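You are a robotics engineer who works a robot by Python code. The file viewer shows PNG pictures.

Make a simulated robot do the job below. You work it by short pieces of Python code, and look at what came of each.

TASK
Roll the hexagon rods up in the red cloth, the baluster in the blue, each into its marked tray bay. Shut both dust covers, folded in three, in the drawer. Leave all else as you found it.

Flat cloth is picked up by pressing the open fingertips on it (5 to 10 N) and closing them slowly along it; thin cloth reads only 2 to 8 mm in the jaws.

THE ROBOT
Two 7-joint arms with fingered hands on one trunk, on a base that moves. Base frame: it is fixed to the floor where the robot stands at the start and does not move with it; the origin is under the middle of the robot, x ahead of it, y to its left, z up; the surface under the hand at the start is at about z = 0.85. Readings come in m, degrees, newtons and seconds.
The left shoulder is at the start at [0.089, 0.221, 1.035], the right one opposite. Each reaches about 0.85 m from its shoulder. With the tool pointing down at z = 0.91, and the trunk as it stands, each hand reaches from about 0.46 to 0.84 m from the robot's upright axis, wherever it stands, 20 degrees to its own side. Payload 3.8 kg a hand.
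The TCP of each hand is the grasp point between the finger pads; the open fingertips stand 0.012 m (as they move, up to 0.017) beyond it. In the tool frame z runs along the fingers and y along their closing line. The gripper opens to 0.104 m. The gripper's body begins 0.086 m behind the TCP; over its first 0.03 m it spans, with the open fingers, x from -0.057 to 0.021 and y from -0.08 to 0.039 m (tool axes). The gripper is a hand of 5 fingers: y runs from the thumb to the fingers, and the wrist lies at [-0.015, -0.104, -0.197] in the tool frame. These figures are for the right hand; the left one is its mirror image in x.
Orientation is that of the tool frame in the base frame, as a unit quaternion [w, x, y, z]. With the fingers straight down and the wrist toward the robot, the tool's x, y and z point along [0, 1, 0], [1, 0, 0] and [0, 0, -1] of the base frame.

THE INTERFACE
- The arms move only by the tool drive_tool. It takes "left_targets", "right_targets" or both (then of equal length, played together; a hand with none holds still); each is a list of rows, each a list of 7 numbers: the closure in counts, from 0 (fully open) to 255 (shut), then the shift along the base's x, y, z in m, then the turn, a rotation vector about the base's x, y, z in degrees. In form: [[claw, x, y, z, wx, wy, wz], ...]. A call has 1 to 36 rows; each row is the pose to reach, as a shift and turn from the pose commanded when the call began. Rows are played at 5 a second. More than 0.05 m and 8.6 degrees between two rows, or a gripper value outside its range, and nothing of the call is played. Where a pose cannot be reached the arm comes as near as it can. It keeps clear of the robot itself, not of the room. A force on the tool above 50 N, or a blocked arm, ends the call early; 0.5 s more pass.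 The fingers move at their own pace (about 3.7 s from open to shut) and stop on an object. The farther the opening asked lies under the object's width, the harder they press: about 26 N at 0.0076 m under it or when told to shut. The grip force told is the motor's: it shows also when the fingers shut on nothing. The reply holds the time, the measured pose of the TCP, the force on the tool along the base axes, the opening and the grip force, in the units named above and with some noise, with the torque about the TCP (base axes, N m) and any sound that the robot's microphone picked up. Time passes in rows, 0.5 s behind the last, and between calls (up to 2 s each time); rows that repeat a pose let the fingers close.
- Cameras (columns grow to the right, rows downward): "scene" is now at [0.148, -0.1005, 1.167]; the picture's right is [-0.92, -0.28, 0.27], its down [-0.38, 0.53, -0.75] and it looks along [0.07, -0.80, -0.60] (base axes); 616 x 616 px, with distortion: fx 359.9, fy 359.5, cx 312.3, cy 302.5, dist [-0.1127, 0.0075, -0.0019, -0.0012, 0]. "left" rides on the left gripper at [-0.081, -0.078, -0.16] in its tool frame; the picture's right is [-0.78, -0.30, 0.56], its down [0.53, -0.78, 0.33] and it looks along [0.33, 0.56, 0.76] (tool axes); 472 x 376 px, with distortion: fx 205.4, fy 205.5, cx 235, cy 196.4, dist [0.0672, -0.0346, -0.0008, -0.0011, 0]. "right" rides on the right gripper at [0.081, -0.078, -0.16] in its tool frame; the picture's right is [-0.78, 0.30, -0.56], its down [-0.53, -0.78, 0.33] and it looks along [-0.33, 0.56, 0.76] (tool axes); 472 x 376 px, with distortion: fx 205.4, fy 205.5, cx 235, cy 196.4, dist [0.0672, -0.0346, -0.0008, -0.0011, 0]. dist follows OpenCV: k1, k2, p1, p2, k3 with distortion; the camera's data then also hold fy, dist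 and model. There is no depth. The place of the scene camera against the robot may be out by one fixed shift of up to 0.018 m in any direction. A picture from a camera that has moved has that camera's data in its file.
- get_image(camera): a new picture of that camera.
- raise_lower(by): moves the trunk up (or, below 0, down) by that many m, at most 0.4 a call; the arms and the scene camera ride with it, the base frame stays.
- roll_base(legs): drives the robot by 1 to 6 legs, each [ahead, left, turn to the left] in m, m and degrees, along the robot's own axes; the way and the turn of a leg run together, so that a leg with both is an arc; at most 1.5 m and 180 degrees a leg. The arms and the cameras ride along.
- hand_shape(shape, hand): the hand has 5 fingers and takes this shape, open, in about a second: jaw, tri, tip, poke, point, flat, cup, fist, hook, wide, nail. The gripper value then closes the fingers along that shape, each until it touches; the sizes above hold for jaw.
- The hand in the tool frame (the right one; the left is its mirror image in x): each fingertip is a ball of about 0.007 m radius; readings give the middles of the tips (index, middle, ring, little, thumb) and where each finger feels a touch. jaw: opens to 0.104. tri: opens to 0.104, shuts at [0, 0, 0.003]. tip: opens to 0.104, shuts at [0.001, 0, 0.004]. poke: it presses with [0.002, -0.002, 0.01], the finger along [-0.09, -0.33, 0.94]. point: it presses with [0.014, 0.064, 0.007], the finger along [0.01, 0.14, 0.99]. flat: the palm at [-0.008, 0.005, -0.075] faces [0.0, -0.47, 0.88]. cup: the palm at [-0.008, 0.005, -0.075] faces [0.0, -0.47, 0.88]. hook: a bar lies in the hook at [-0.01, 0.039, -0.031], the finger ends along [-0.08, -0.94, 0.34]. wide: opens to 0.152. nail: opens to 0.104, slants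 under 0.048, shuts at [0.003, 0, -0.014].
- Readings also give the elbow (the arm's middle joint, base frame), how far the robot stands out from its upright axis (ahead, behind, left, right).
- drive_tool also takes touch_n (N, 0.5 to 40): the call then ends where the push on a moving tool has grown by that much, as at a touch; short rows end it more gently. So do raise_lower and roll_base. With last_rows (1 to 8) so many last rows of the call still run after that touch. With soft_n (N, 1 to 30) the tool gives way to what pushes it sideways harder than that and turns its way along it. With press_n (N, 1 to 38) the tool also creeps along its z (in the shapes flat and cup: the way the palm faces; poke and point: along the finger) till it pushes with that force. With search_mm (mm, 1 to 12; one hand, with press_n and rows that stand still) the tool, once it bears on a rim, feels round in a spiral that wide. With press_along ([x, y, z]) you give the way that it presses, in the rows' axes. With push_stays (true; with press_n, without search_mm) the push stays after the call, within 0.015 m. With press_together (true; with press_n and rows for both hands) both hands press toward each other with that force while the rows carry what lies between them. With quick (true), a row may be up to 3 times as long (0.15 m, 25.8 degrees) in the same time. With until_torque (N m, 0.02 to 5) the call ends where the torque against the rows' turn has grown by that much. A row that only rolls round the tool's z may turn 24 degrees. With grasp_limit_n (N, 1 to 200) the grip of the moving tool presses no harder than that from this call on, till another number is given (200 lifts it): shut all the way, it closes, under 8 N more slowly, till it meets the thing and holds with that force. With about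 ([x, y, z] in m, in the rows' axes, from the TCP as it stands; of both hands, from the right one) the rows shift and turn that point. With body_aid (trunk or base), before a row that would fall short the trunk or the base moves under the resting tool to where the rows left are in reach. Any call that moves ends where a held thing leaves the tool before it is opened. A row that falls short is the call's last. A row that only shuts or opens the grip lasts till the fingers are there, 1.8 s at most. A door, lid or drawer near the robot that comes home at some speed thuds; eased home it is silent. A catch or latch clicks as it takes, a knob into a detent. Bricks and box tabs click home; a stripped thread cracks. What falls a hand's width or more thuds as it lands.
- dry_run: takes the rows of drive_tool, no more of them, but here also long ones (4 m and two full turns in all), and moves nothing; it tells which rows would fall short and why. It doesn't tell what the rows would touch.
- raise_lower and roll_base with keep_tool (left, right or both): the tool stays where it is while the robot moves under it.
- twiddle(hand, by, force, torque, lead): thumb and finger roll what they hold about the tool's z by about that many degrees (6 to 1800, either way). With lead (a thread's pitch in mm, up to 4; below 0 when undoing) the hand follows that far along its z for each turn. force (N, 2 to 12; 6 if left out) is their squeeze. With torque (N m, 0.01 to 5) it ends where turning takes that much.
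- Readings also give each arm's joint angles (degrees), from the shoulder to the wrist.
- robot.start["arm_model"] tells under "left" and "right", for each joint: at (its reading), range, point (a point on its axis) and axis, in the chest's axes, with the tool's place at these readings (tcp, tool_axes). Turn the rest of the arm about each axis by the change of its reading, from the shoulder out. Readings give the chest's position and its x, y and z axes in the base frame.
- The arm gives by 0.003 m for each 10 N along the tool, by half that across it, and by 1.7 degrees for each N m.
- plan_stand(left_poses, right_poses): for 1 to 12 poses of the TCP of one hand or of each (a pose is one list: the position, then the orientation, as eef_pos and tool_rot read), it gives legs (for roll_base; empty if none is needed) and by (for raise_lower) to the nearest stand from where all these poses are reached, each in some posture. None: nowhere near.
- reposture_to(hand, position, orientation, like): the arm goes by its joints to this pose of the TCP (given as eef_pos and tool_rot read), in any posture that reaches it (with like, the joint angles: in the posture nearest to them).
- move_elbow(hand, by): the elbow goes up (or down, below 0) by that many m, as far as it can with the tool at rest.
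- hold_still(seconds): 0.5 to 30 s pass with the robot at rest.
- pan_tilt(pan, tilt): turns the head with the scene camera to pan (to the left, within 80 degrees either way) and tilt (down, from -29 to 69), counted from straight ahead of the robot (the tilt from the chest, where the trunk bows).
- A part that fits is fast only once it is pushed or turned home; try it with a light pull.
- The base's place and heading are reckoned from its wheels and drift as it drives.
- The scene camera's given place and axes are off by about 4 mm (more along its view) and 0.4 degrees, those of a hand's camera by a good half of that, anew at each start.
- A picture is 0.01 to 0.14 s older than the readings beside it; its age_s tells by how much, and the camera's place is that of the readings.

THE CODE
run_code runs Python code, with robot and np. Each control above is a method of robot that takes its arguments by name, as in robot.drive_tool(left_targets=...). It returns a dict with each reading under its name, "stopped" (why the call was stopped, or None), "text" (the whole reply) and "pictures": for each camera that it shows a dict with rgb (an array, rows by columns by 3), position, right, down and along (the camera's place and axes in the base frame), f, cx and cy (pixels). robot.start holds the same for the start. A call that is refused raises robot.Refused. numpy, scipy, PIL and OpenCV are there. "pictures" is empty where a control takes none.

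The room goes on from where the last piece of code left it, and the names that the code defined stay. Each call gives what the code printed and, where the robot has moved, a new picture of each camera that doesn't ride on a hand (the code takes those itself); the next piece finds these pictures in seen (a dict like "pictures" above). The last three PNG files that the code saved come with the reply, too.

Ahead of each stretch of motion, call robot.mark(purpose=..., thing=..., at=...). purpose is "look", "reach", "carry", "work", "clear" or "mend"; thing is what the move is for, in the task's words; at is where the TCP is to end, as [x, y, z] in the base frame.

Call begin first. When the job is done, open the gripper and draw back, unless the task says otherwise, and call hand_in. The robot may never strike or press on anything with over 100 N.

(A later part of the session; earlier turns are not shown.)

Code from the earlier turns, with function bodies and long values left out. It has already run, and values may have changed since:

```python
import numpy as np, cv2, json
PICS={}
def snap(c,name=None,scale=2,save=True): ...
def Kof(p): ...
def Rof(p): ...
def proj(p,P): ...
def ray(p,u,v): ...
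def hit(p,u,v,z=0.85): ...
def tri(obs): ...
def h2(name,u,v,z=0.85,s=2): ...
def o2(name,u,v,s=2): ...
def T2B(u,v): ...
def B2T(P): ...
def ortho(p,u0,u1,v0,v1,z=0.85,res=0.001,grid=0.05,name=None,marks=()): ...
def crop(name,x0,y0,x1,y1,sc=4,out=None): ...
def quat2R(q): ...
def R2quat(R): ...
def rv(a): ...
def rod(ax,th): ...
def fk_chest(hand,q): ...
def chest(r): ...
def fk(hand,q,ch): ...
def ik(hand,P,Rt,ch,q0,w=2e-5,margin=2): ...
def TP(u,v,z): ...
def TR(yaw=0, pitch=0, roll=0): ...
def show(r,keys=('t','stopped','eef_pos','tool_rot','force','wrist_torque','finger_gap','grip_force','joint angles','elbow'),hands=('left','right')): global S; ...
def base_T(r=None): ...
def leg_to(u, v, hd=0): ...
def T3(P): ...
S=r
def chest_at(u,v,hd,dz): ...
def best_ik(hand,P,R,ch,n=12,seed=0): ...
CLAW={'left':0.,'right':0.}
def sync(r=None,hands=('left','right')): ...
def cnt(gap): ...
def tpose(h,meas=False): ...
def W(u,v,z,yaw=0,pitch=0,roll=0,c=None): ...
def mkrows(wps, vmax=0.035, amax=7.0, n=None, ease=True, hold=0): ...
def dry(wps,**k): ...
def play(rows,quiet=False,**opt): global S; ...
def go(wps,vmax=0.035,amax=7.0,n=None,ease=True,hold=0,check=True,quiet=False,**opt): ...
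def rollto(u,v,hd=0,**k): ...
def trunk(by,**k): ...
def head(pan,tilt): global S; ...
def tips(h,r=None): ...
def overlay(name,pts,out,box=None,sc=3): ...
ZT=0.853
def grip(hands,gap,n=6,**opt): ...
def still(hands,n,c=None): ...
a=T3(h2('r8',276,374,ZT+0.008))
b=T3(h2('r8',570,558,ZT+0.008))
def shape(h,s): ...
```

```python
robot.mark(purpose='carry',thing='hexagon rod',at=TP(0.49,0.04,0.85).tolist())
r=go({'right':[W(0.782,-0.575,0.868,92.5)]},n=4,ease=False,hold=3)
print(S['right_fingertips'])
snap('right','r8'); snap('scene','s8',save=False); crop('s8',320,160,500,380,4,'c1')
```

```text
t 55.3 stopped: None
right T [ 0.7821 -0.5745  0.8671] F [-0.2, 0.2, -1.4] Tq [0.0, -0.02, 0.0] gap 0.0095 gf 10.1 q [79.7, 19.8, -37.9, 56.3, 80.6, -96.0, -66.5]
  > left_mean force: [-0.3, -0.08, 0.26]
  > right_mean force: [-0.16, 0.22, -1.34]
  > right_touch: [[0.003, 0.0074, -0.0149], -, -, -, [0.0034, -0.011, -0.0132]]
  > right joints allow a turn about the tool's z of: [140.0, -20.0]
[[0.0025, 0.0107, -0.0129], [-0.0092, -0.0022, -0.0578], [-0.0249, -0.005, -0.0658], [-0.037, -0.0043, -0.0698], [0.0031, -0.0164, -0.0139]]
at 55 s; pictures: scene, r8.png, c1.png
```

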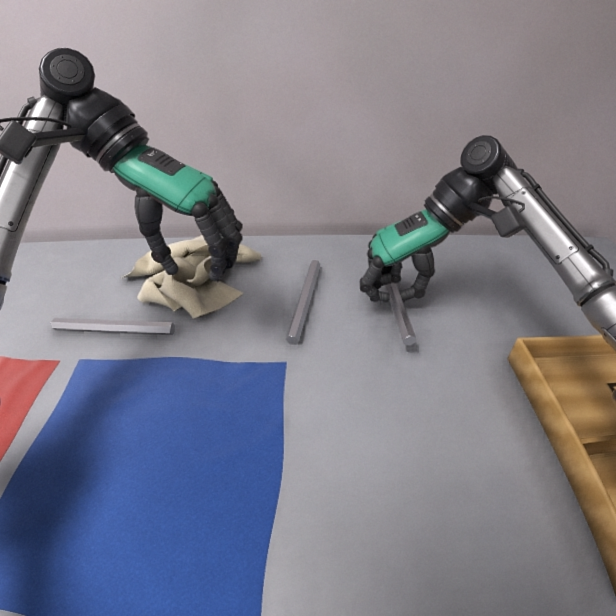

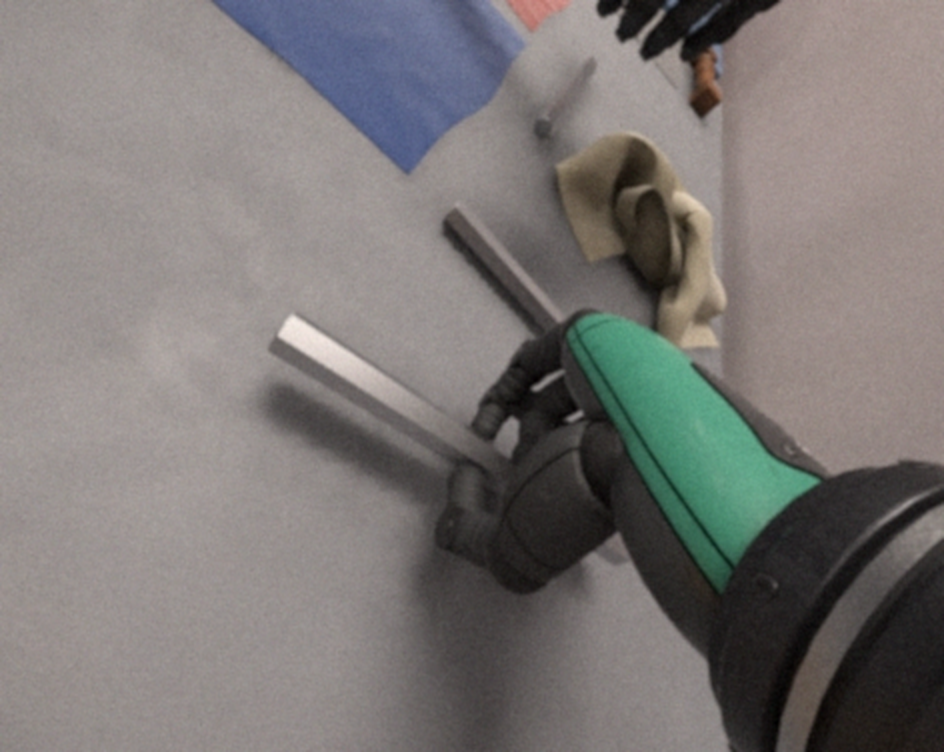

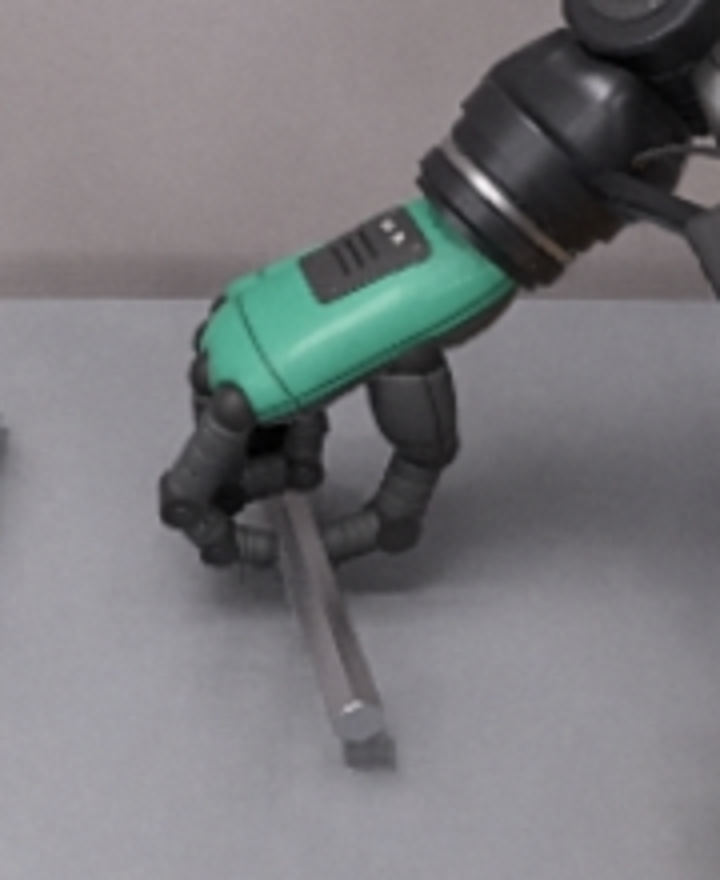

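```python
robot.mark(purpose='reach',thing='second hexagon rod',at=TP(0.808,-0.444,0.846).tolist())
shape('left','nail')
wp={'right':[W(0.775,-0.59,0.91,88),W(0.72,-0.62,0.93,50),W(0.66,-0.60,0.93,10)],
    'left':[W(0.735,-0.335,0.97,-99,c=cnt(0.07)),W(0.785,-0.41,0.94,-99.5,c=cnt(0.04)),W(0.805,-0.444,0.885,-99.5,c=cnt(0.029))]}
go(wp,amax=5.5)
snap('left','l9'); snap('scene','s9')
```

```text
t 56.2 stopped: None
left T [ 0.7207 -0.3194  0.9697] F [-0.1, 0.0, 0.1] Tq [0.0, -0.03, 0.0] gap 0.0907 gf 0.0 q [78.3, 18.9, -22.5, 73.3, 78.7, -115.0, -57.3]
  > right_touch: [[0.0041, 0.0074, -0.0141], -, -, -, [0.0017, -0.0104, -0.013]]
[[-0.0009, 0.0576, 0.0019], [0.009, -0.0045, -0.0439], [0.0249, -0.0069, -0.0516], [0.0362, -0.009, -0.0568], [-0.0014, -0.0586, 0.0028]]
t 60.6 stopped: stopped in row 14 (right hand): the arm was blocked (forearm on something outside); the commanded pose is now the measured one
right T [ 0.7107 -0.6182  0.9325] F [-0.1, 0.3, -0.9] Tq [-0.06, 0.01, 0.0] gap 0.0092 gf 9.6 q [66.4, 45.5, -33.0, 106.0, 70.5, -85.1, -0.1]
left T [ 0.7919 -0.4154  0.9289] F [0.1, -0.4, 0.0] Tq [0.07, 0.02, -0.03] gap 0.0328 gf 2.8 q [94.0, 5.0, -42.1, 37.1, 81.5, -97.9, -70.4]
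  > right_touch: [[0.0033, 0.0067, -0.0144], -, -, -, [0.0019, -0.0098, -0.013]]
  > left joints allow a turn about the tool's z of: [0.0, -180.0]
  > right joints allow a turn about the tool's z of: [190.0, -150.0]
  > the right forearm leant on something, up to 54 N
  > hardest press of base, trunk or arm so far: 52 N
  > stops so far: 1
  > stopped in row 14 (right hand): the arm was blocked (forearm on something outside); the commanded pose is now the measured one
at 61 s; hardest press of base, trunk or arm so far: 52 N; pictures: scene, l9.png, s9.png
```

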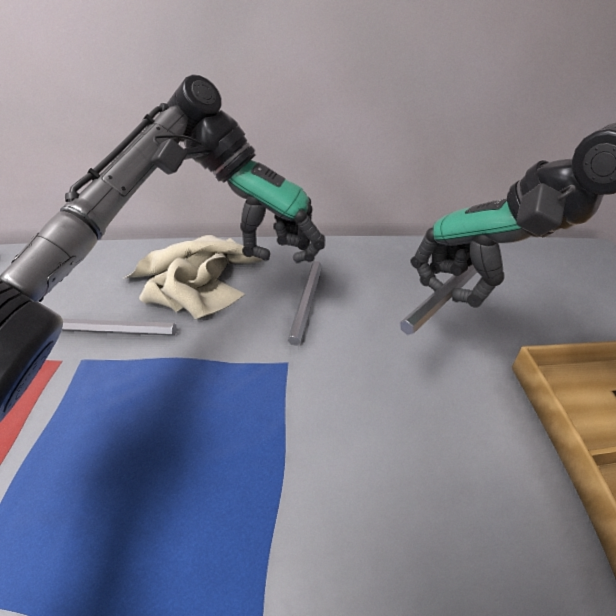

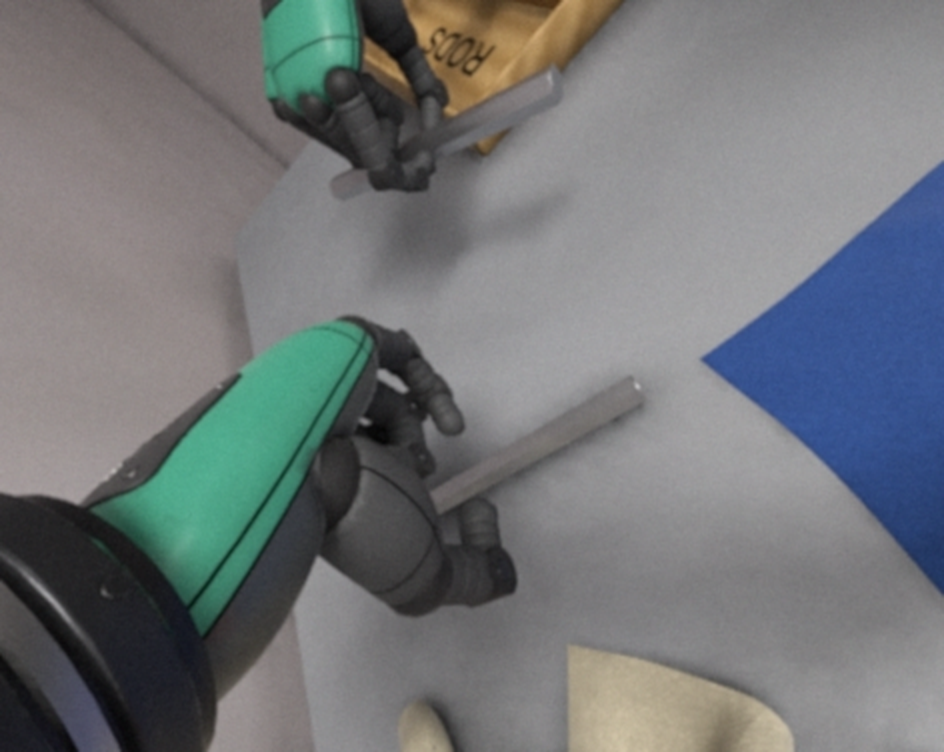

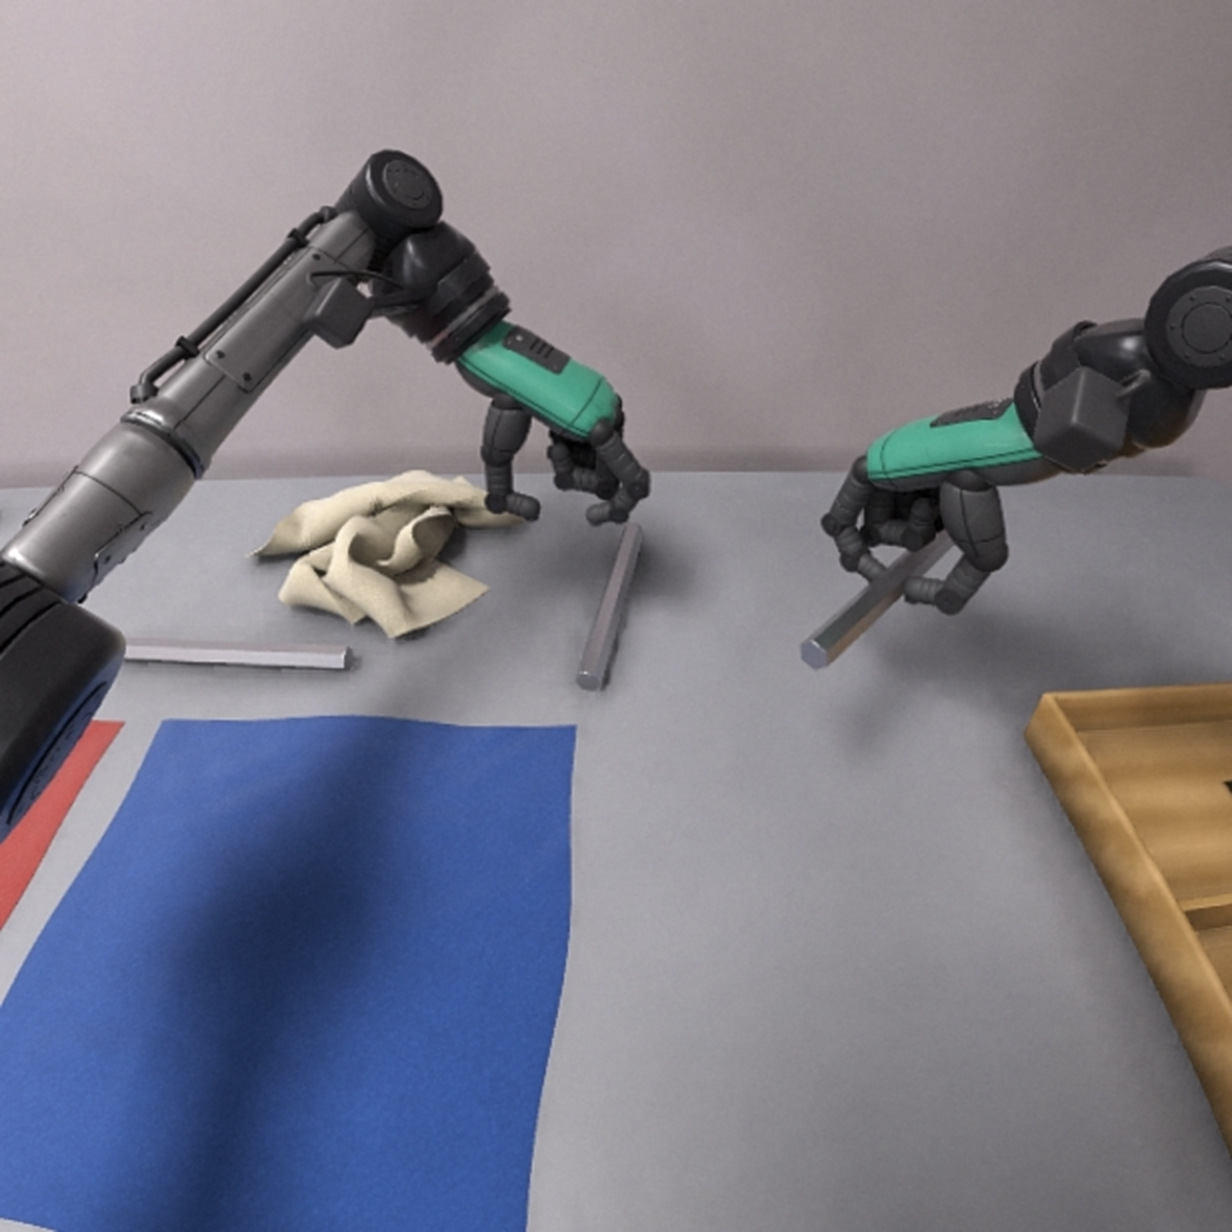

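```python
sync()
print(T3(np.array(S['right_elbow'])),T3(np.array(S['left_elbow'])),S['chest position'],S['trunk travel left (down, up)'])
print('tray corner before',T3(h2('s7',1041,676,0.895)),'after',T3(h2('s9',1047,695,0.895)))
robot.mark(purpose='mend',thing='right elbow clear of the tray',at=S['right_eef_pos'])
r=robot.move_elbow(hand='right',by=0.16); show(r); print(T3(np.array(S['right_elbow'])),T3(np.array(S['left_elbow'])))
```

```text
[ 0.4138 -0.8689  0.9622] [ 0.5185 -0.2236  1.046 ] [0.0828, -0.4805, 1.0808] [-0.158, 0.298]
tray corner before [ 0.6755 -0.718   0.895 ] after [ 0.661 -0.713  0.895]
t 62.7 stopped: None
left T [ 0.7919 -0.4165  0.9284] F [-0.4, -0.1, 0.1] Tq [0.02, -0.06, 0.03] gap 0.0347 gf 0.1 q [93.8, 5.0, -42.1, 37.3, 81.5, -97.9, -70.3]
right T [ 0.7118 -0.6192  0.932 ] F [-0.1, 0.1, -1.5] Tq [0.01, -0.02, -0.01] gap 0.009 gf 10.5 q [123.2, 60.2, -104.5, 106.0, 98.5, -52.7, 2.9]
  > right_touch: [[0.0044, 0.0067, -0.014], -, -, -, [0.0024, -0.0097, -0.0126]]
  > hardest press of base, trunk or arm so far: 52 N
  > stops so far: 1
[ 0.3887 -0.9114  1.123 ] [ 0.5185 -0.2236  1.046 ]
at 63 s; hardest press of base, trunk or arm so far: 52 N; pictures: scene
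```

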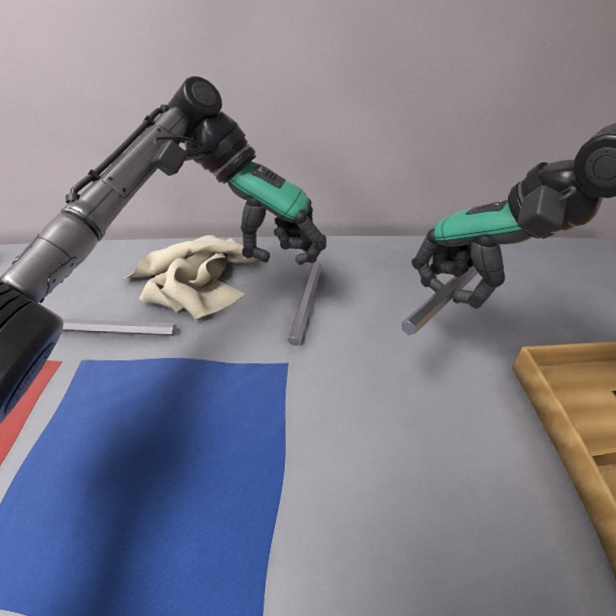

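```python
_show=show
def show(r,keys=None,hands=('left','right')):
    global S
    S=r
    print('t',r.get('t'),'stopped:',r.get('stopped'))
    for h in hands:
        P,e=tpose(h,True)
        print(' ',h,'T',P,'ypr',e.round(1),'F',r[h+'_force'],'Tq',r[h+'_wrist_torque'],'gap',r[h+'_finger_gap'],'gf',r[h+'_grip_force'],'q',np.round(r[h+'_joint angles']).astype(int),'elb',T3(np.array(r[h+'_elbow'])).round(2))
    known=('t:','left_','right_','trunk','robot x','stands','chest','head pan','hardest press','stops so far','stopped in','left joints allow','right joints allow')
    for l in r['text'].split('\n'):
        if not l.startswith(known) or (('touch' in l or 'mean' in l) and l.startswith(tuple(hands))): print('  >',l)
n1=T3(h2('l9',638,390,ZT+0.008)); n2=T3(h2('s9',588,680,ZT+0.008)); f2=T3(h2('s9',634,530,ZT+0.011)); m1=T3(h2('l9',440,497,ZT+0.008))
print(n1,n2,f2,m1)
d=(m1-n1)/np.linalg.norm(m1-n1); print(np.degrees(np.arctan2(d[1],d[0])),n1+d*0.0935)
robot.mark(purpose='reach',thing='second hexagon rod',at=TP(0.808,-0.444,0.846).tolist())
go({'left':[W(0.803,-0.442,0.895,-99.5,c=cnt(0.029)),W(0.806,-0.445,0.873,-99.5)]},vmax=0.015)
snap('left','l10'); snap('scene','s10',save=False); crop('s10',220,150,400,370,4,'c1')
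```

```text
[ 0.7118 -0.4277  0.861 ] [ 0.7123 -0.425   0.861 ] [ 0.8979 -0.458   0.864 ] [ 0.8544 -0.4569  0.861 ]
-11.579552331810406 [ 0.8034 -0.4464  0.861 ]
t 64.9 stopped: None
  left T [ 0.8059 -0.4458  0.873 ] ypr [-99.5  -0.   -0.1] F [-0.5, 0.0, 0.0] Tq [0.0, -0.06, 0.03] gap 0.0288 gf 0.1 q [ 97  -5 -43  16  79 -91 -82] elb [ 0.52 -0.28  1.06]
at 65 s; hardest press of base, trunk or arm so far: 52 N; pictures: scene, l10.png, c1.png
```

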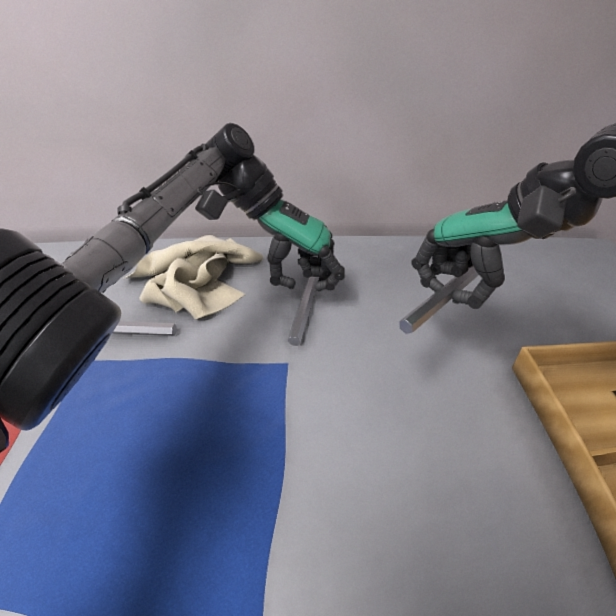

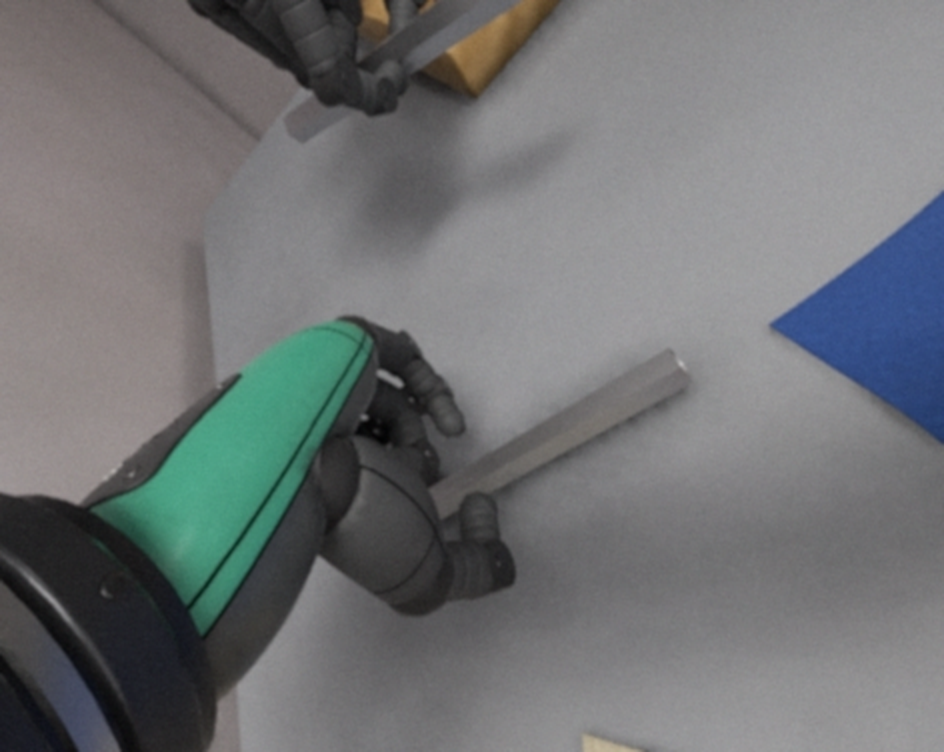

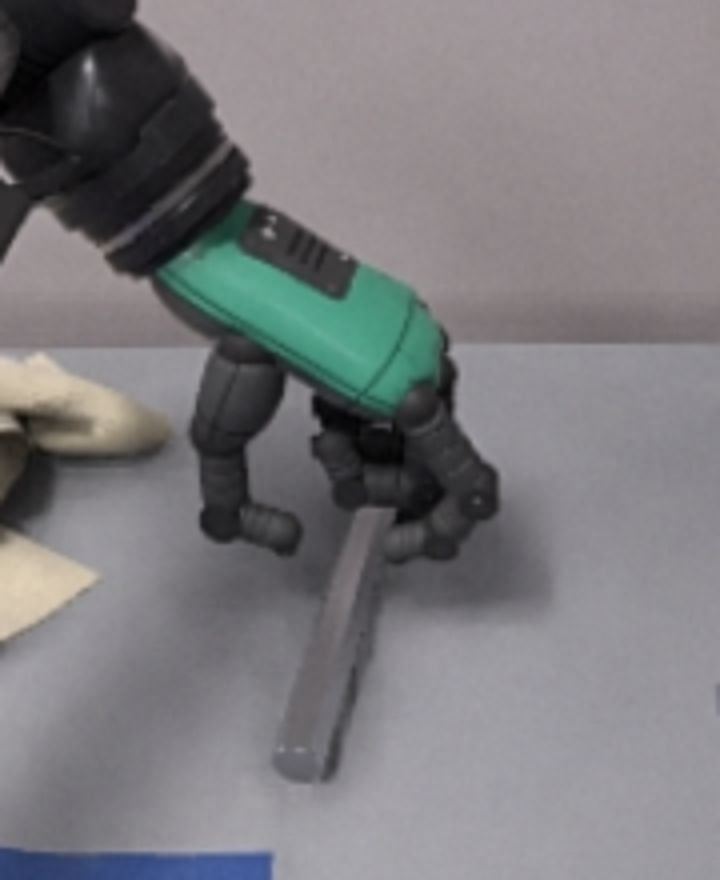

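```python
n1=T3(h2('l10',681,366,ZT+0.008)); m1=T3(h2('l10',445,499,ZT+0.008)); d=(m1-n1)/np.linalg.norm(m1-n1); c=n1+d*0.0935
print(n1,m1,np.degrees(np.arctan2(d[1],d[0])),c)
uB,vB=0.8055,float(np.clip(c[1],-0.447,-0.443))
go({'left':[W(uB,vB,0.847,-100)]},vmax=0.012)
r=play(still('left',4),press_n=3)
r=play(still('left',3,255),press_n=3,grasp_limit_n=10)
print(S['left_fingertips'],tips('left')[:,2])
snap('left','l10')
```

```text
[ 0.711  -0.4297  0.861 ] [ 0.8349 -0.4523  0.861 ] -10.327799049210393 [ 0.803  -0.4465  0.861 ]
t 66.0 stopped: None
  left T [ 0.805  -0.4474  0.8481] ypr [-99.8  -0.   -0.2] F [-0.4, 0.0, 0.6] Tq [0.03, -0.07, 0.02] gap 0.0288 gf 0.0 q [ 97  -8 -36  10  72 -89 -86] elb [ 0.51 -0.29  1.06]
t 66.9 stopped: None
  left T [ 0.8043 -0.448   0.8462] ypr [-99.8  -0.   -0.2] F [-0.6, -0.1, 2.7] Tq [0.02, -0.05, 0.02] gap 0.0288 gf 0.0 q [ 97  -8 -36  10  72 -89 -86] elb [ 0.51 -0.29  1.06]
  > left_mean force: [-0.09, -0.03, 1.73]
  > left_touch: [[-0.0061, 0.0177, -0.0069], -, -, -, [-0.0024, -0.0226, -0.0072]]
t 68.8 stopped: None
  left T [ 0.8047 -0.4477  0.8457] ypr [-99.8  -0.   -0.1] F [0.0, -1.0, 4.3] Tq [0.03, -0.02, -0.01] gap 0.0129 gf 9.9 q [ 96  -8 -36  10  72 -89 -86] elb [ 0.51 -0.29  1.06]
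  > left_mean force: [-0.3, -0.76, 2.87]
  > left_touch: [[-0.0037, 0.0103, -0.0138], -, -, -, [-0.0032, -0.0088, -0.0134]]
[[-0.0025, 0.0129, -0.0139], [0.009, -0.0034, -0.0547], [0.0245, -0.0066, -0.062], [0.0359, -0.0079, -0.0679], [-0.0032, -0.015, -0.0155]] [0.8596 0.9004 0.9076 0.9135 0.8612]
at 69 s; hardest press of base, trunk or arm so far: 52 N; pictures: scene, l10.png
```

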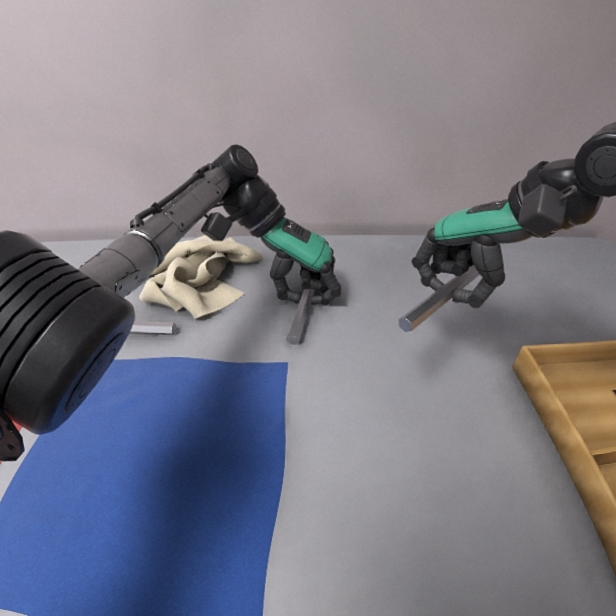

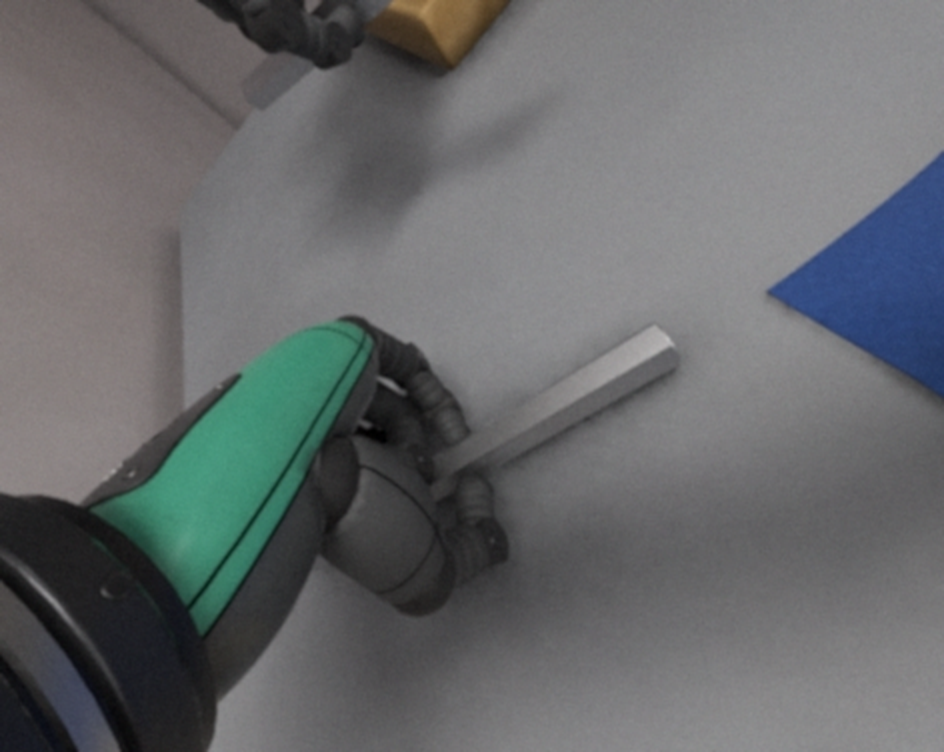

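```python
robot.mark(purpose='carry',thing='hexagon rods to the red cloth',at=TP(0.44,0.04,0.85).tolist())
r=go({'left':[W(0.804,-0.4465,0.870,-100)]},n=4,ease=False,hold=2)
print(S['left_fingertips'])
snap('left','l10')
```

```text
t 70.5 stopped: None
  left T [ 0.8045 -0.4464  0.8687] ypr [-100.2    0.1   -0. ] F [-0.2, -0.1, -0.9] Tq [0.03, -0.04, 0.01] gap 0.0123 gf 9.6 q [ 95  -5 -37  18  73 -92 -82] elb [ 0.52 -0.27  1.05]
  > left_mean force: [-0.29, 0.0, -0.98]
  > left_touch: [[-0.0032, 0.0081, -0.0163], -, -, -, [-0.0029, -0.0089, -0.0146]]
[[-0.0025, 0.0129, -0.0139], [0.0094, -0.0021, -0.0592], [0.0253, -0.0041, -0.0654], [0.0362, -0.0048, -0.0703], [-0.0032, -0.015, -0.0155]]
at 71 s; hardest press of base, trunk or arm so far: 52 N; pictures: scene, l10.png
```

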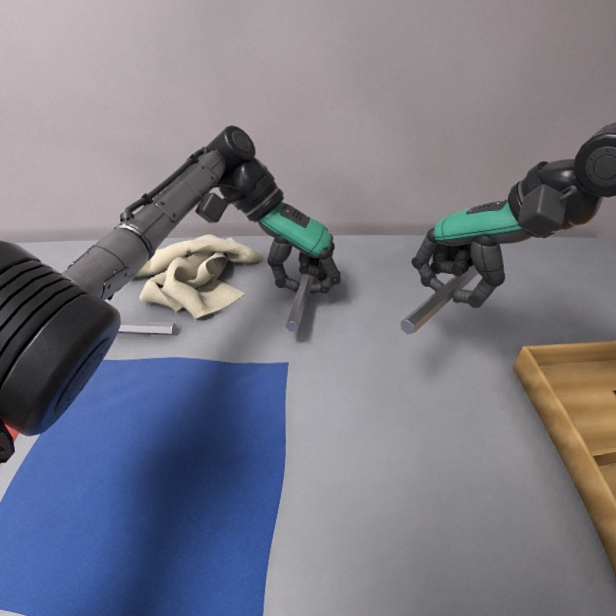

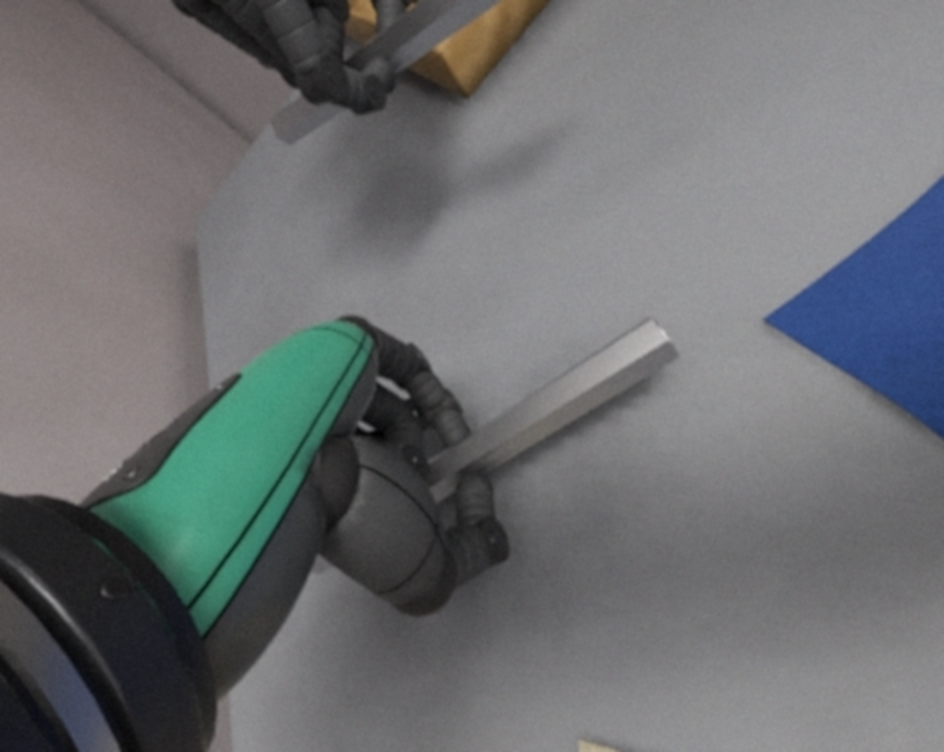

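```python
X,e=tri([(seen['scene'],291,326),o2('l10',667,336)]); print('near end',T3(X),e)
go({'left':[W(0.795,-0.443,0.905,-98),W(0.74,-0.41,0.95,-85)]},vmax=0.025,amax=5)
snap('left','l10')
if S['left_finger_gap']>0.007:
    trunk(0.17)
    snap('left','l11'); snap('right','r11')
```

```text
near end [ 0.7102 -0.4249  0.889 ] [0.0020057116672303663, 0.0020057116672304973]
t 72.1 stopped: None
  left T [ 0.7398 -0.4099  0.9479] ypr [-85.    0.4   0.1] F [-0.1, -0.3, -1.0] Tq [0.05, 0.0, -0.01] gap 0.0123 gf 10.5 q [ 83  19 -41  75  82 -94 -40] elb [ 0.5  -0.15  0.99]
  > left_touch: [[-0.0029, 0.008, -0.0156], -, -, -, [-0.0031, -0.0086, -0.0143]]
t 74.8 stopped: None
  left T [ 0.7408 -0.4098  1.1162] ypr [-85.    0.3   0.3] F [-0.5, -0.2, -1.4] Tq [0.01, -0.07, 0.04] gap 0.0123 gf 10.3 q [ 74   8 -31  54  69 -96 -53] elb [ 0.46 -0.21  1.19]
  right T [ 0.7128 -0.6193  1.1008] ypr [42.2 -0.3  0.2] F [0.2, -0.3, -1.0] Tq [0.04, 0.03, 0.03] gap 0.009 gf 9.9 q [ 75  49 -60  92  81 -70  -4] elb [ 0.38 -0.88  1.21]
  > left_touch: [[-0.0036, 0.0079, -0.0166], -, -, -, [-0.003, -0.0094, -0.0142]]
  > right_touch: [[0.0037, 0.0068, -0.0145], -, -, -, [0.0029, -0.0096, -0.013]]
[0.0315, -0.4695, 1.2583] [-0.328, 0.128]
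at 75 s; hardest press of base, trunk or arm so far: 52 N; pictures: scene, l10.png, l11.png, r11.png
```

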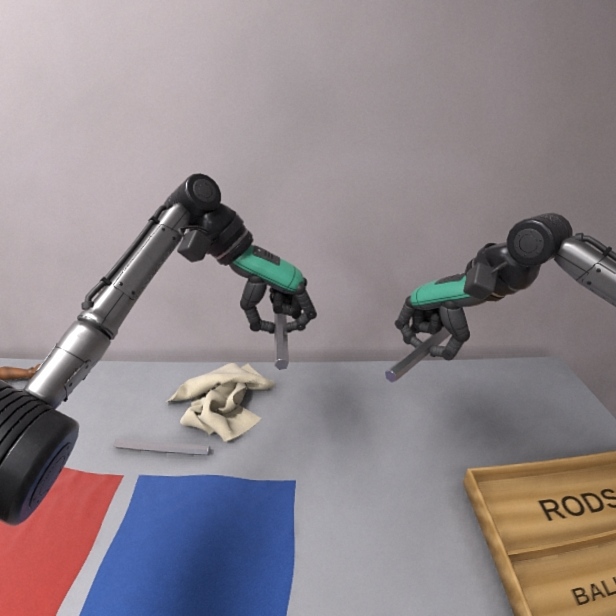

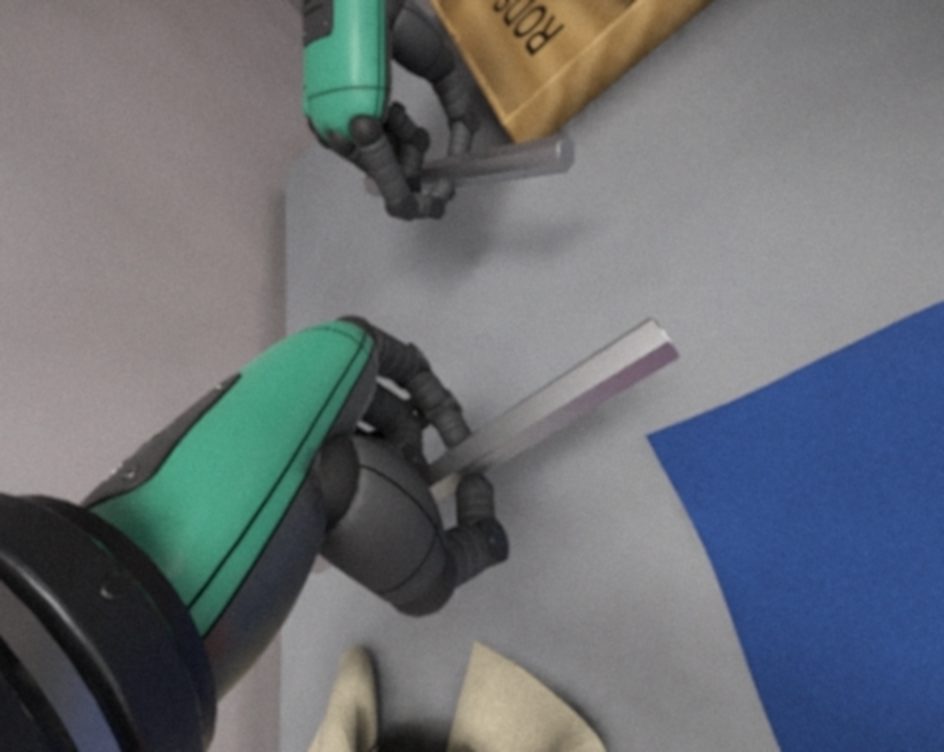

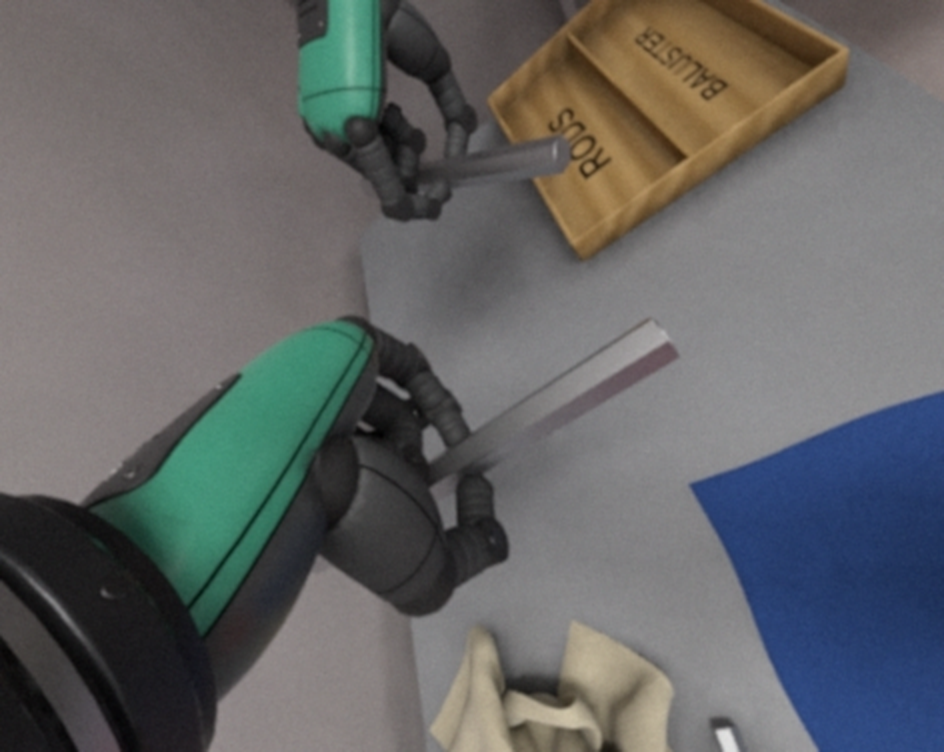

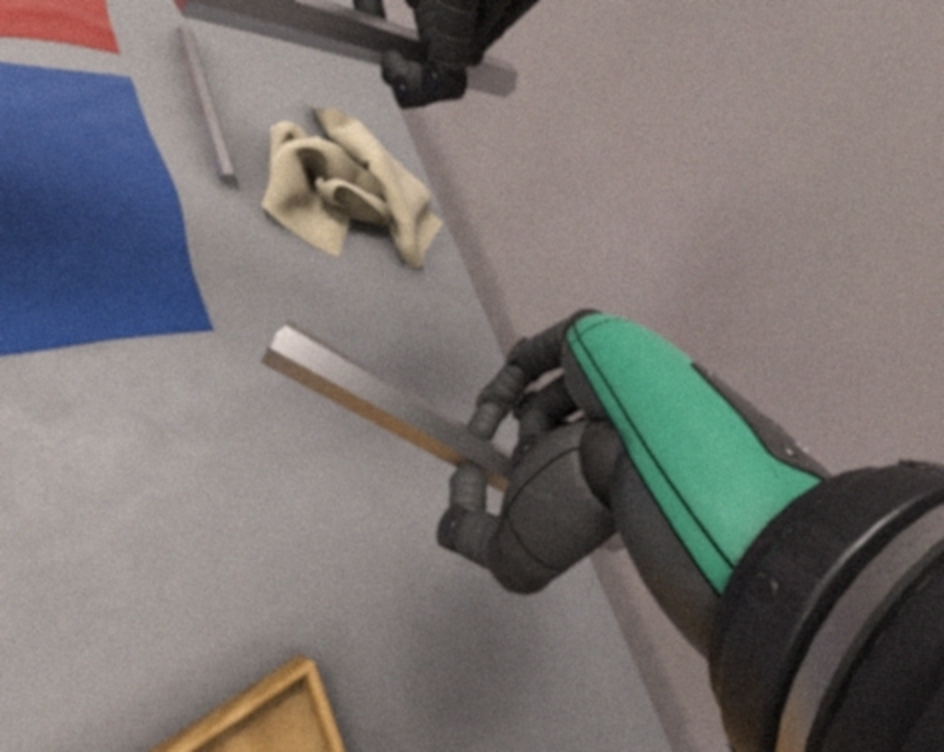

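```python
PICS['s11']=seen['scene']
def totool(h,P,r=None):
    r=r or S; return quat2R(r[h+'_tool_rot']).T@(np.array(P)-np.array(r[h+'_eef_pos']))
X,e=tri([(PICS['s11'],281.5,364),o2('l11',667,336)]); print('L rod inner end',totool('left',X),e)
X,e=tri([(PICS['s11'],390,375.5),o2('r11',276,342),o2('l11',563,154)]); print('R rod inner end',totool('right',X),e)
X,e=tri([o2('r11',514,80),o2('l11',318,566)]); print('L rod outer end',totool('left',X),e)
robot.mark(purpose='carry',thing='hexagon rods to the red cloth',at=TP(0.44,0.04,0.85).tolist())
rollto(0.09,0.02)
head(0,50)
snap('scene','s12'); ortho(PICS['s12'],0.3,0.85,-0.35,0.35,z=ZT,res=0.0007,name='o1')
```

```text
L rod inner end [-0.0963 -0.0046 -0.0203] [0.0017338697009637544, 0.001733869700963907]
R rod inner end [ 0.098  -0.0061 -0.018 ] [0.001608027890408765, 0.003034809363899507, 0.002147940053605958]
L rod outer end [ 0.0998 -0.0042 -0.0155] [0.003844585827007285, 0.0038445858270073963]
t 77.8 stopped: None
  left T [0.6764 0.06   1.1187] ypr [-84.9   0.1  -0.1] F [-0.2, -0.1, -1.2] Tq [0.02, -0.02, 0.01] gap 0.0123 gf 9.9 q [ 74   8 -31  54  69 -97 -53] elb [0.4  0.26 1.19]
  right T [ 0.6485 -0.1493  1.1029] ypr [42.3 -0.3  0. ] F [-0.2, 0.4, -0.9] Tq [-0.05, -0.02, -0.02] gap 0.009 gf 9.9 q [ 75  49 -60  92  81 -70  -4] elb [ 0.32 -0.41  1.21]
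  > left_touch: [[-0.003, 0.0083, -0.0163], -, -, -, [-0.0038, -0.0093, -0.0137]]
  > right_touch: [[0.0042, 0.007, -0.0139], -, -, -, [0.0026, -0.0093, -0.0138]]
base [0.0883 0.0099 0.1   ]
at 79 s; hardest press of base, trunk or arm so far: 52 N; pictures: scene, s12.png, o1.png
```

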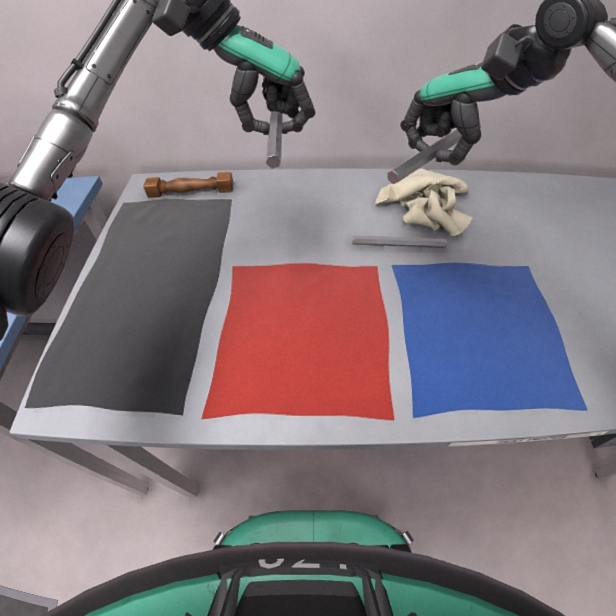

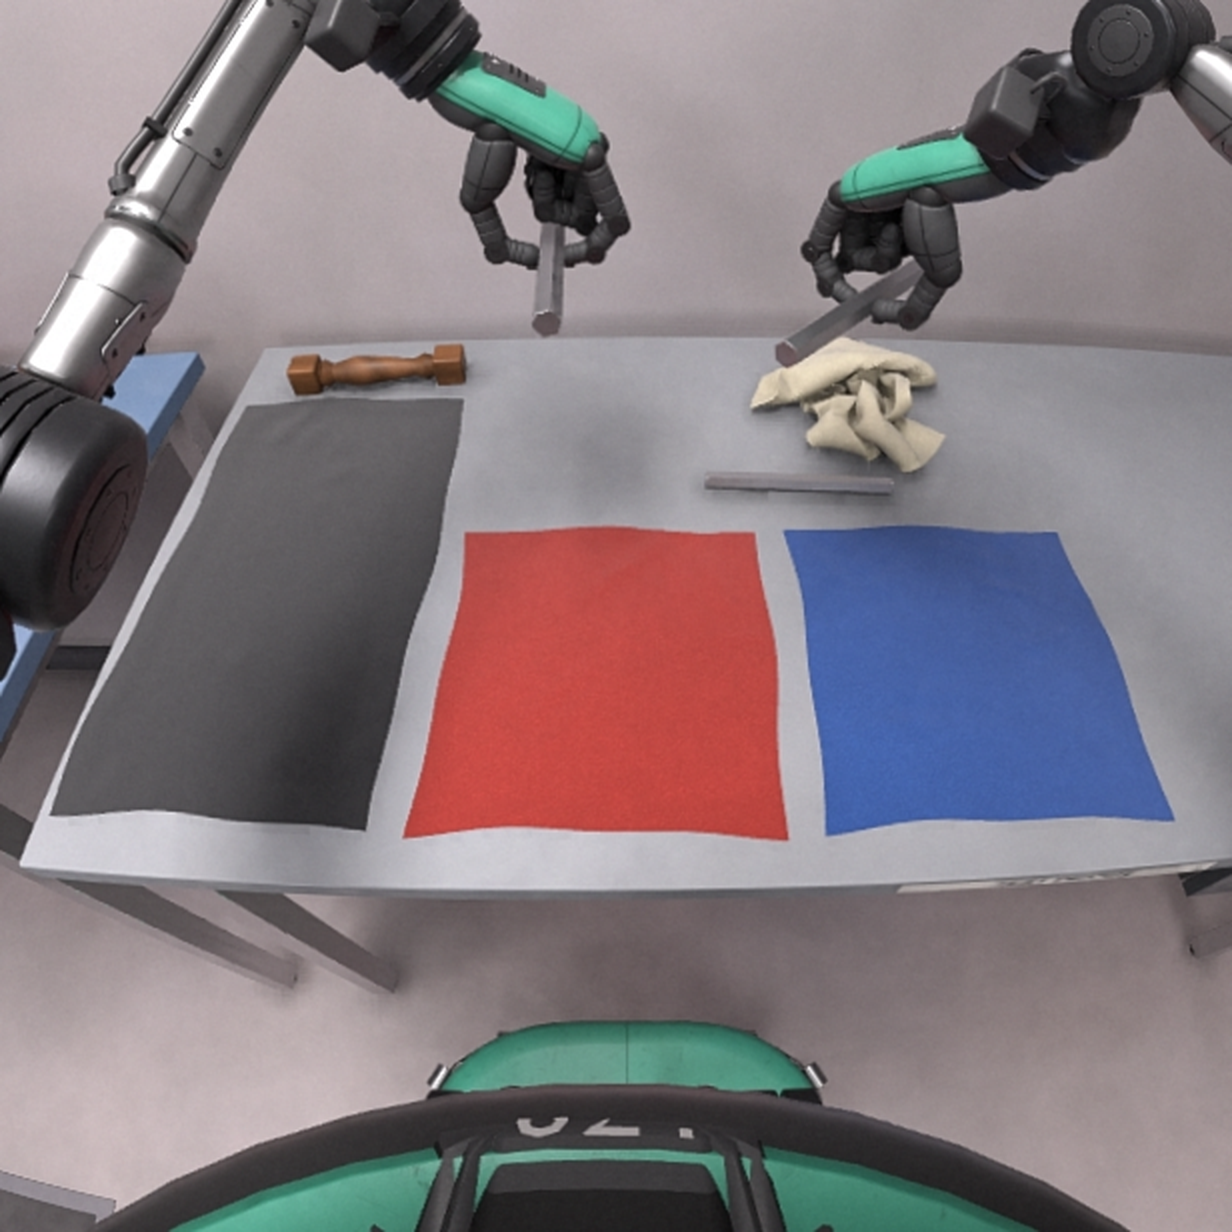

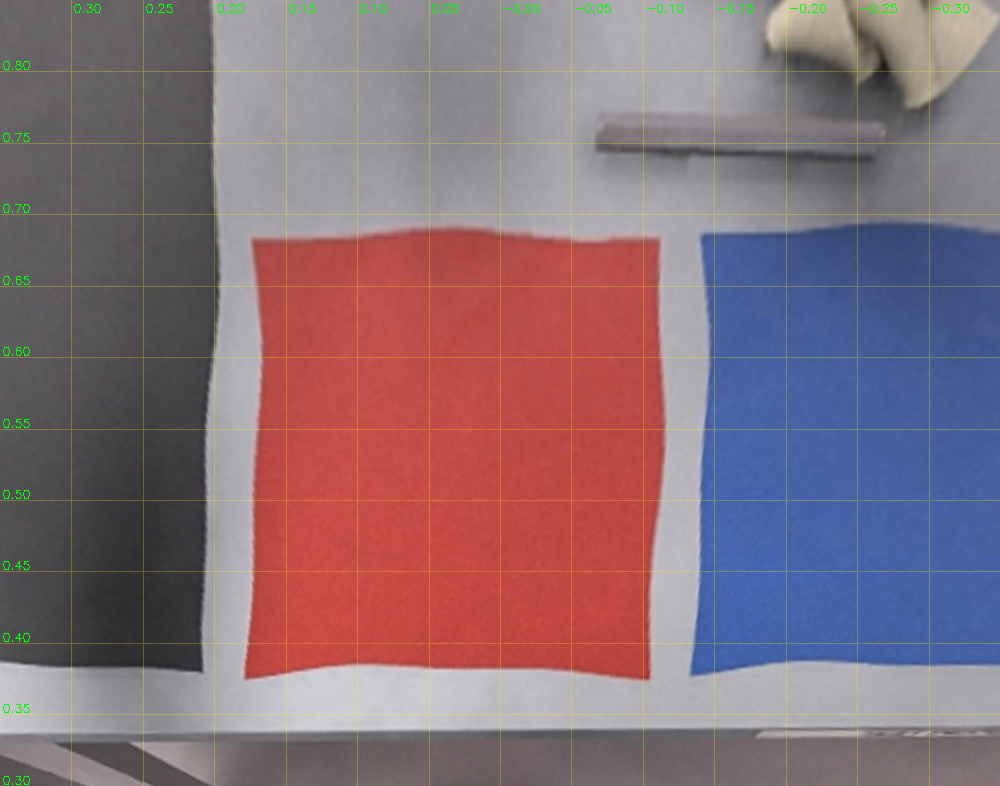

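```python
ROD={'left':np.array([-0.001,-0.001,-0.016]),'right':np.array([0.002,-0.002,-0.015])}
def Wp(pt,u,v,z,yaw=0,pitch=0,roll=0,c=None):
    R=TR(yaw,pitch,roll); return (TP(u,v,z)-R@np.array(pt),R,c)
robot.mark(purpose='carry',thing='hexagon rod on to the red cloth',at=TP(0.452,0.033,0.847).tolist())
wp={'left':[W(0.55,0.07,1.02,-40),Wp(ROD['left'],0.452,0.033,0.90,0)],
    'right':[W(0.60,-0.21,1.05,25),W(0.53,-0.22,0.98,3,10)]}
go(wp,vmax=0.03,amax=5.5)
snap('scene','s13'); ortho(PICS['s13'],0.3,0.75,-0.2,0.3,z=0.90,res=0.0005,name='o1'); snap('left','l13')
```

```text
t 84.3 stopped: None
  left T [0.454  0.0317 0.8839] ypr [-0.1  0.1 -0.1] F [-0.1, 0.5, -1.0] Tq [-0.04, -0.02, -0.01] gap 0.0106 gf 9.6 q [ 15  21 -53 122  -8 -92  55] elb [0.19 0.32 0.99]
  right T [ 0.5297 -0.2223  0.9799] ypr [3.2 9.9 0.1] F [0.0, -0.4, -0.8] Tq [0.05, 0.02, 0.02] gap 0.0092 gf 9.8 q [ 59  70 -64 121  57 -72  49] elb [ 0.22 -0.47  1.2 ]
  > left_touch: [[-0.0028, 0.0061, -0.0153], -, -, -, [-0.0029, -0.0091, -0.0144]]
  > right_touch: [[0.005, 0.0073, -0.0145], -, -, -, [0.0029, -0.0104, -0.0132]]
at 84 s; hardest press of base, trunk or arm so far: 52 N; pictures: scene, s13.png, o1.png, l13.png
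```

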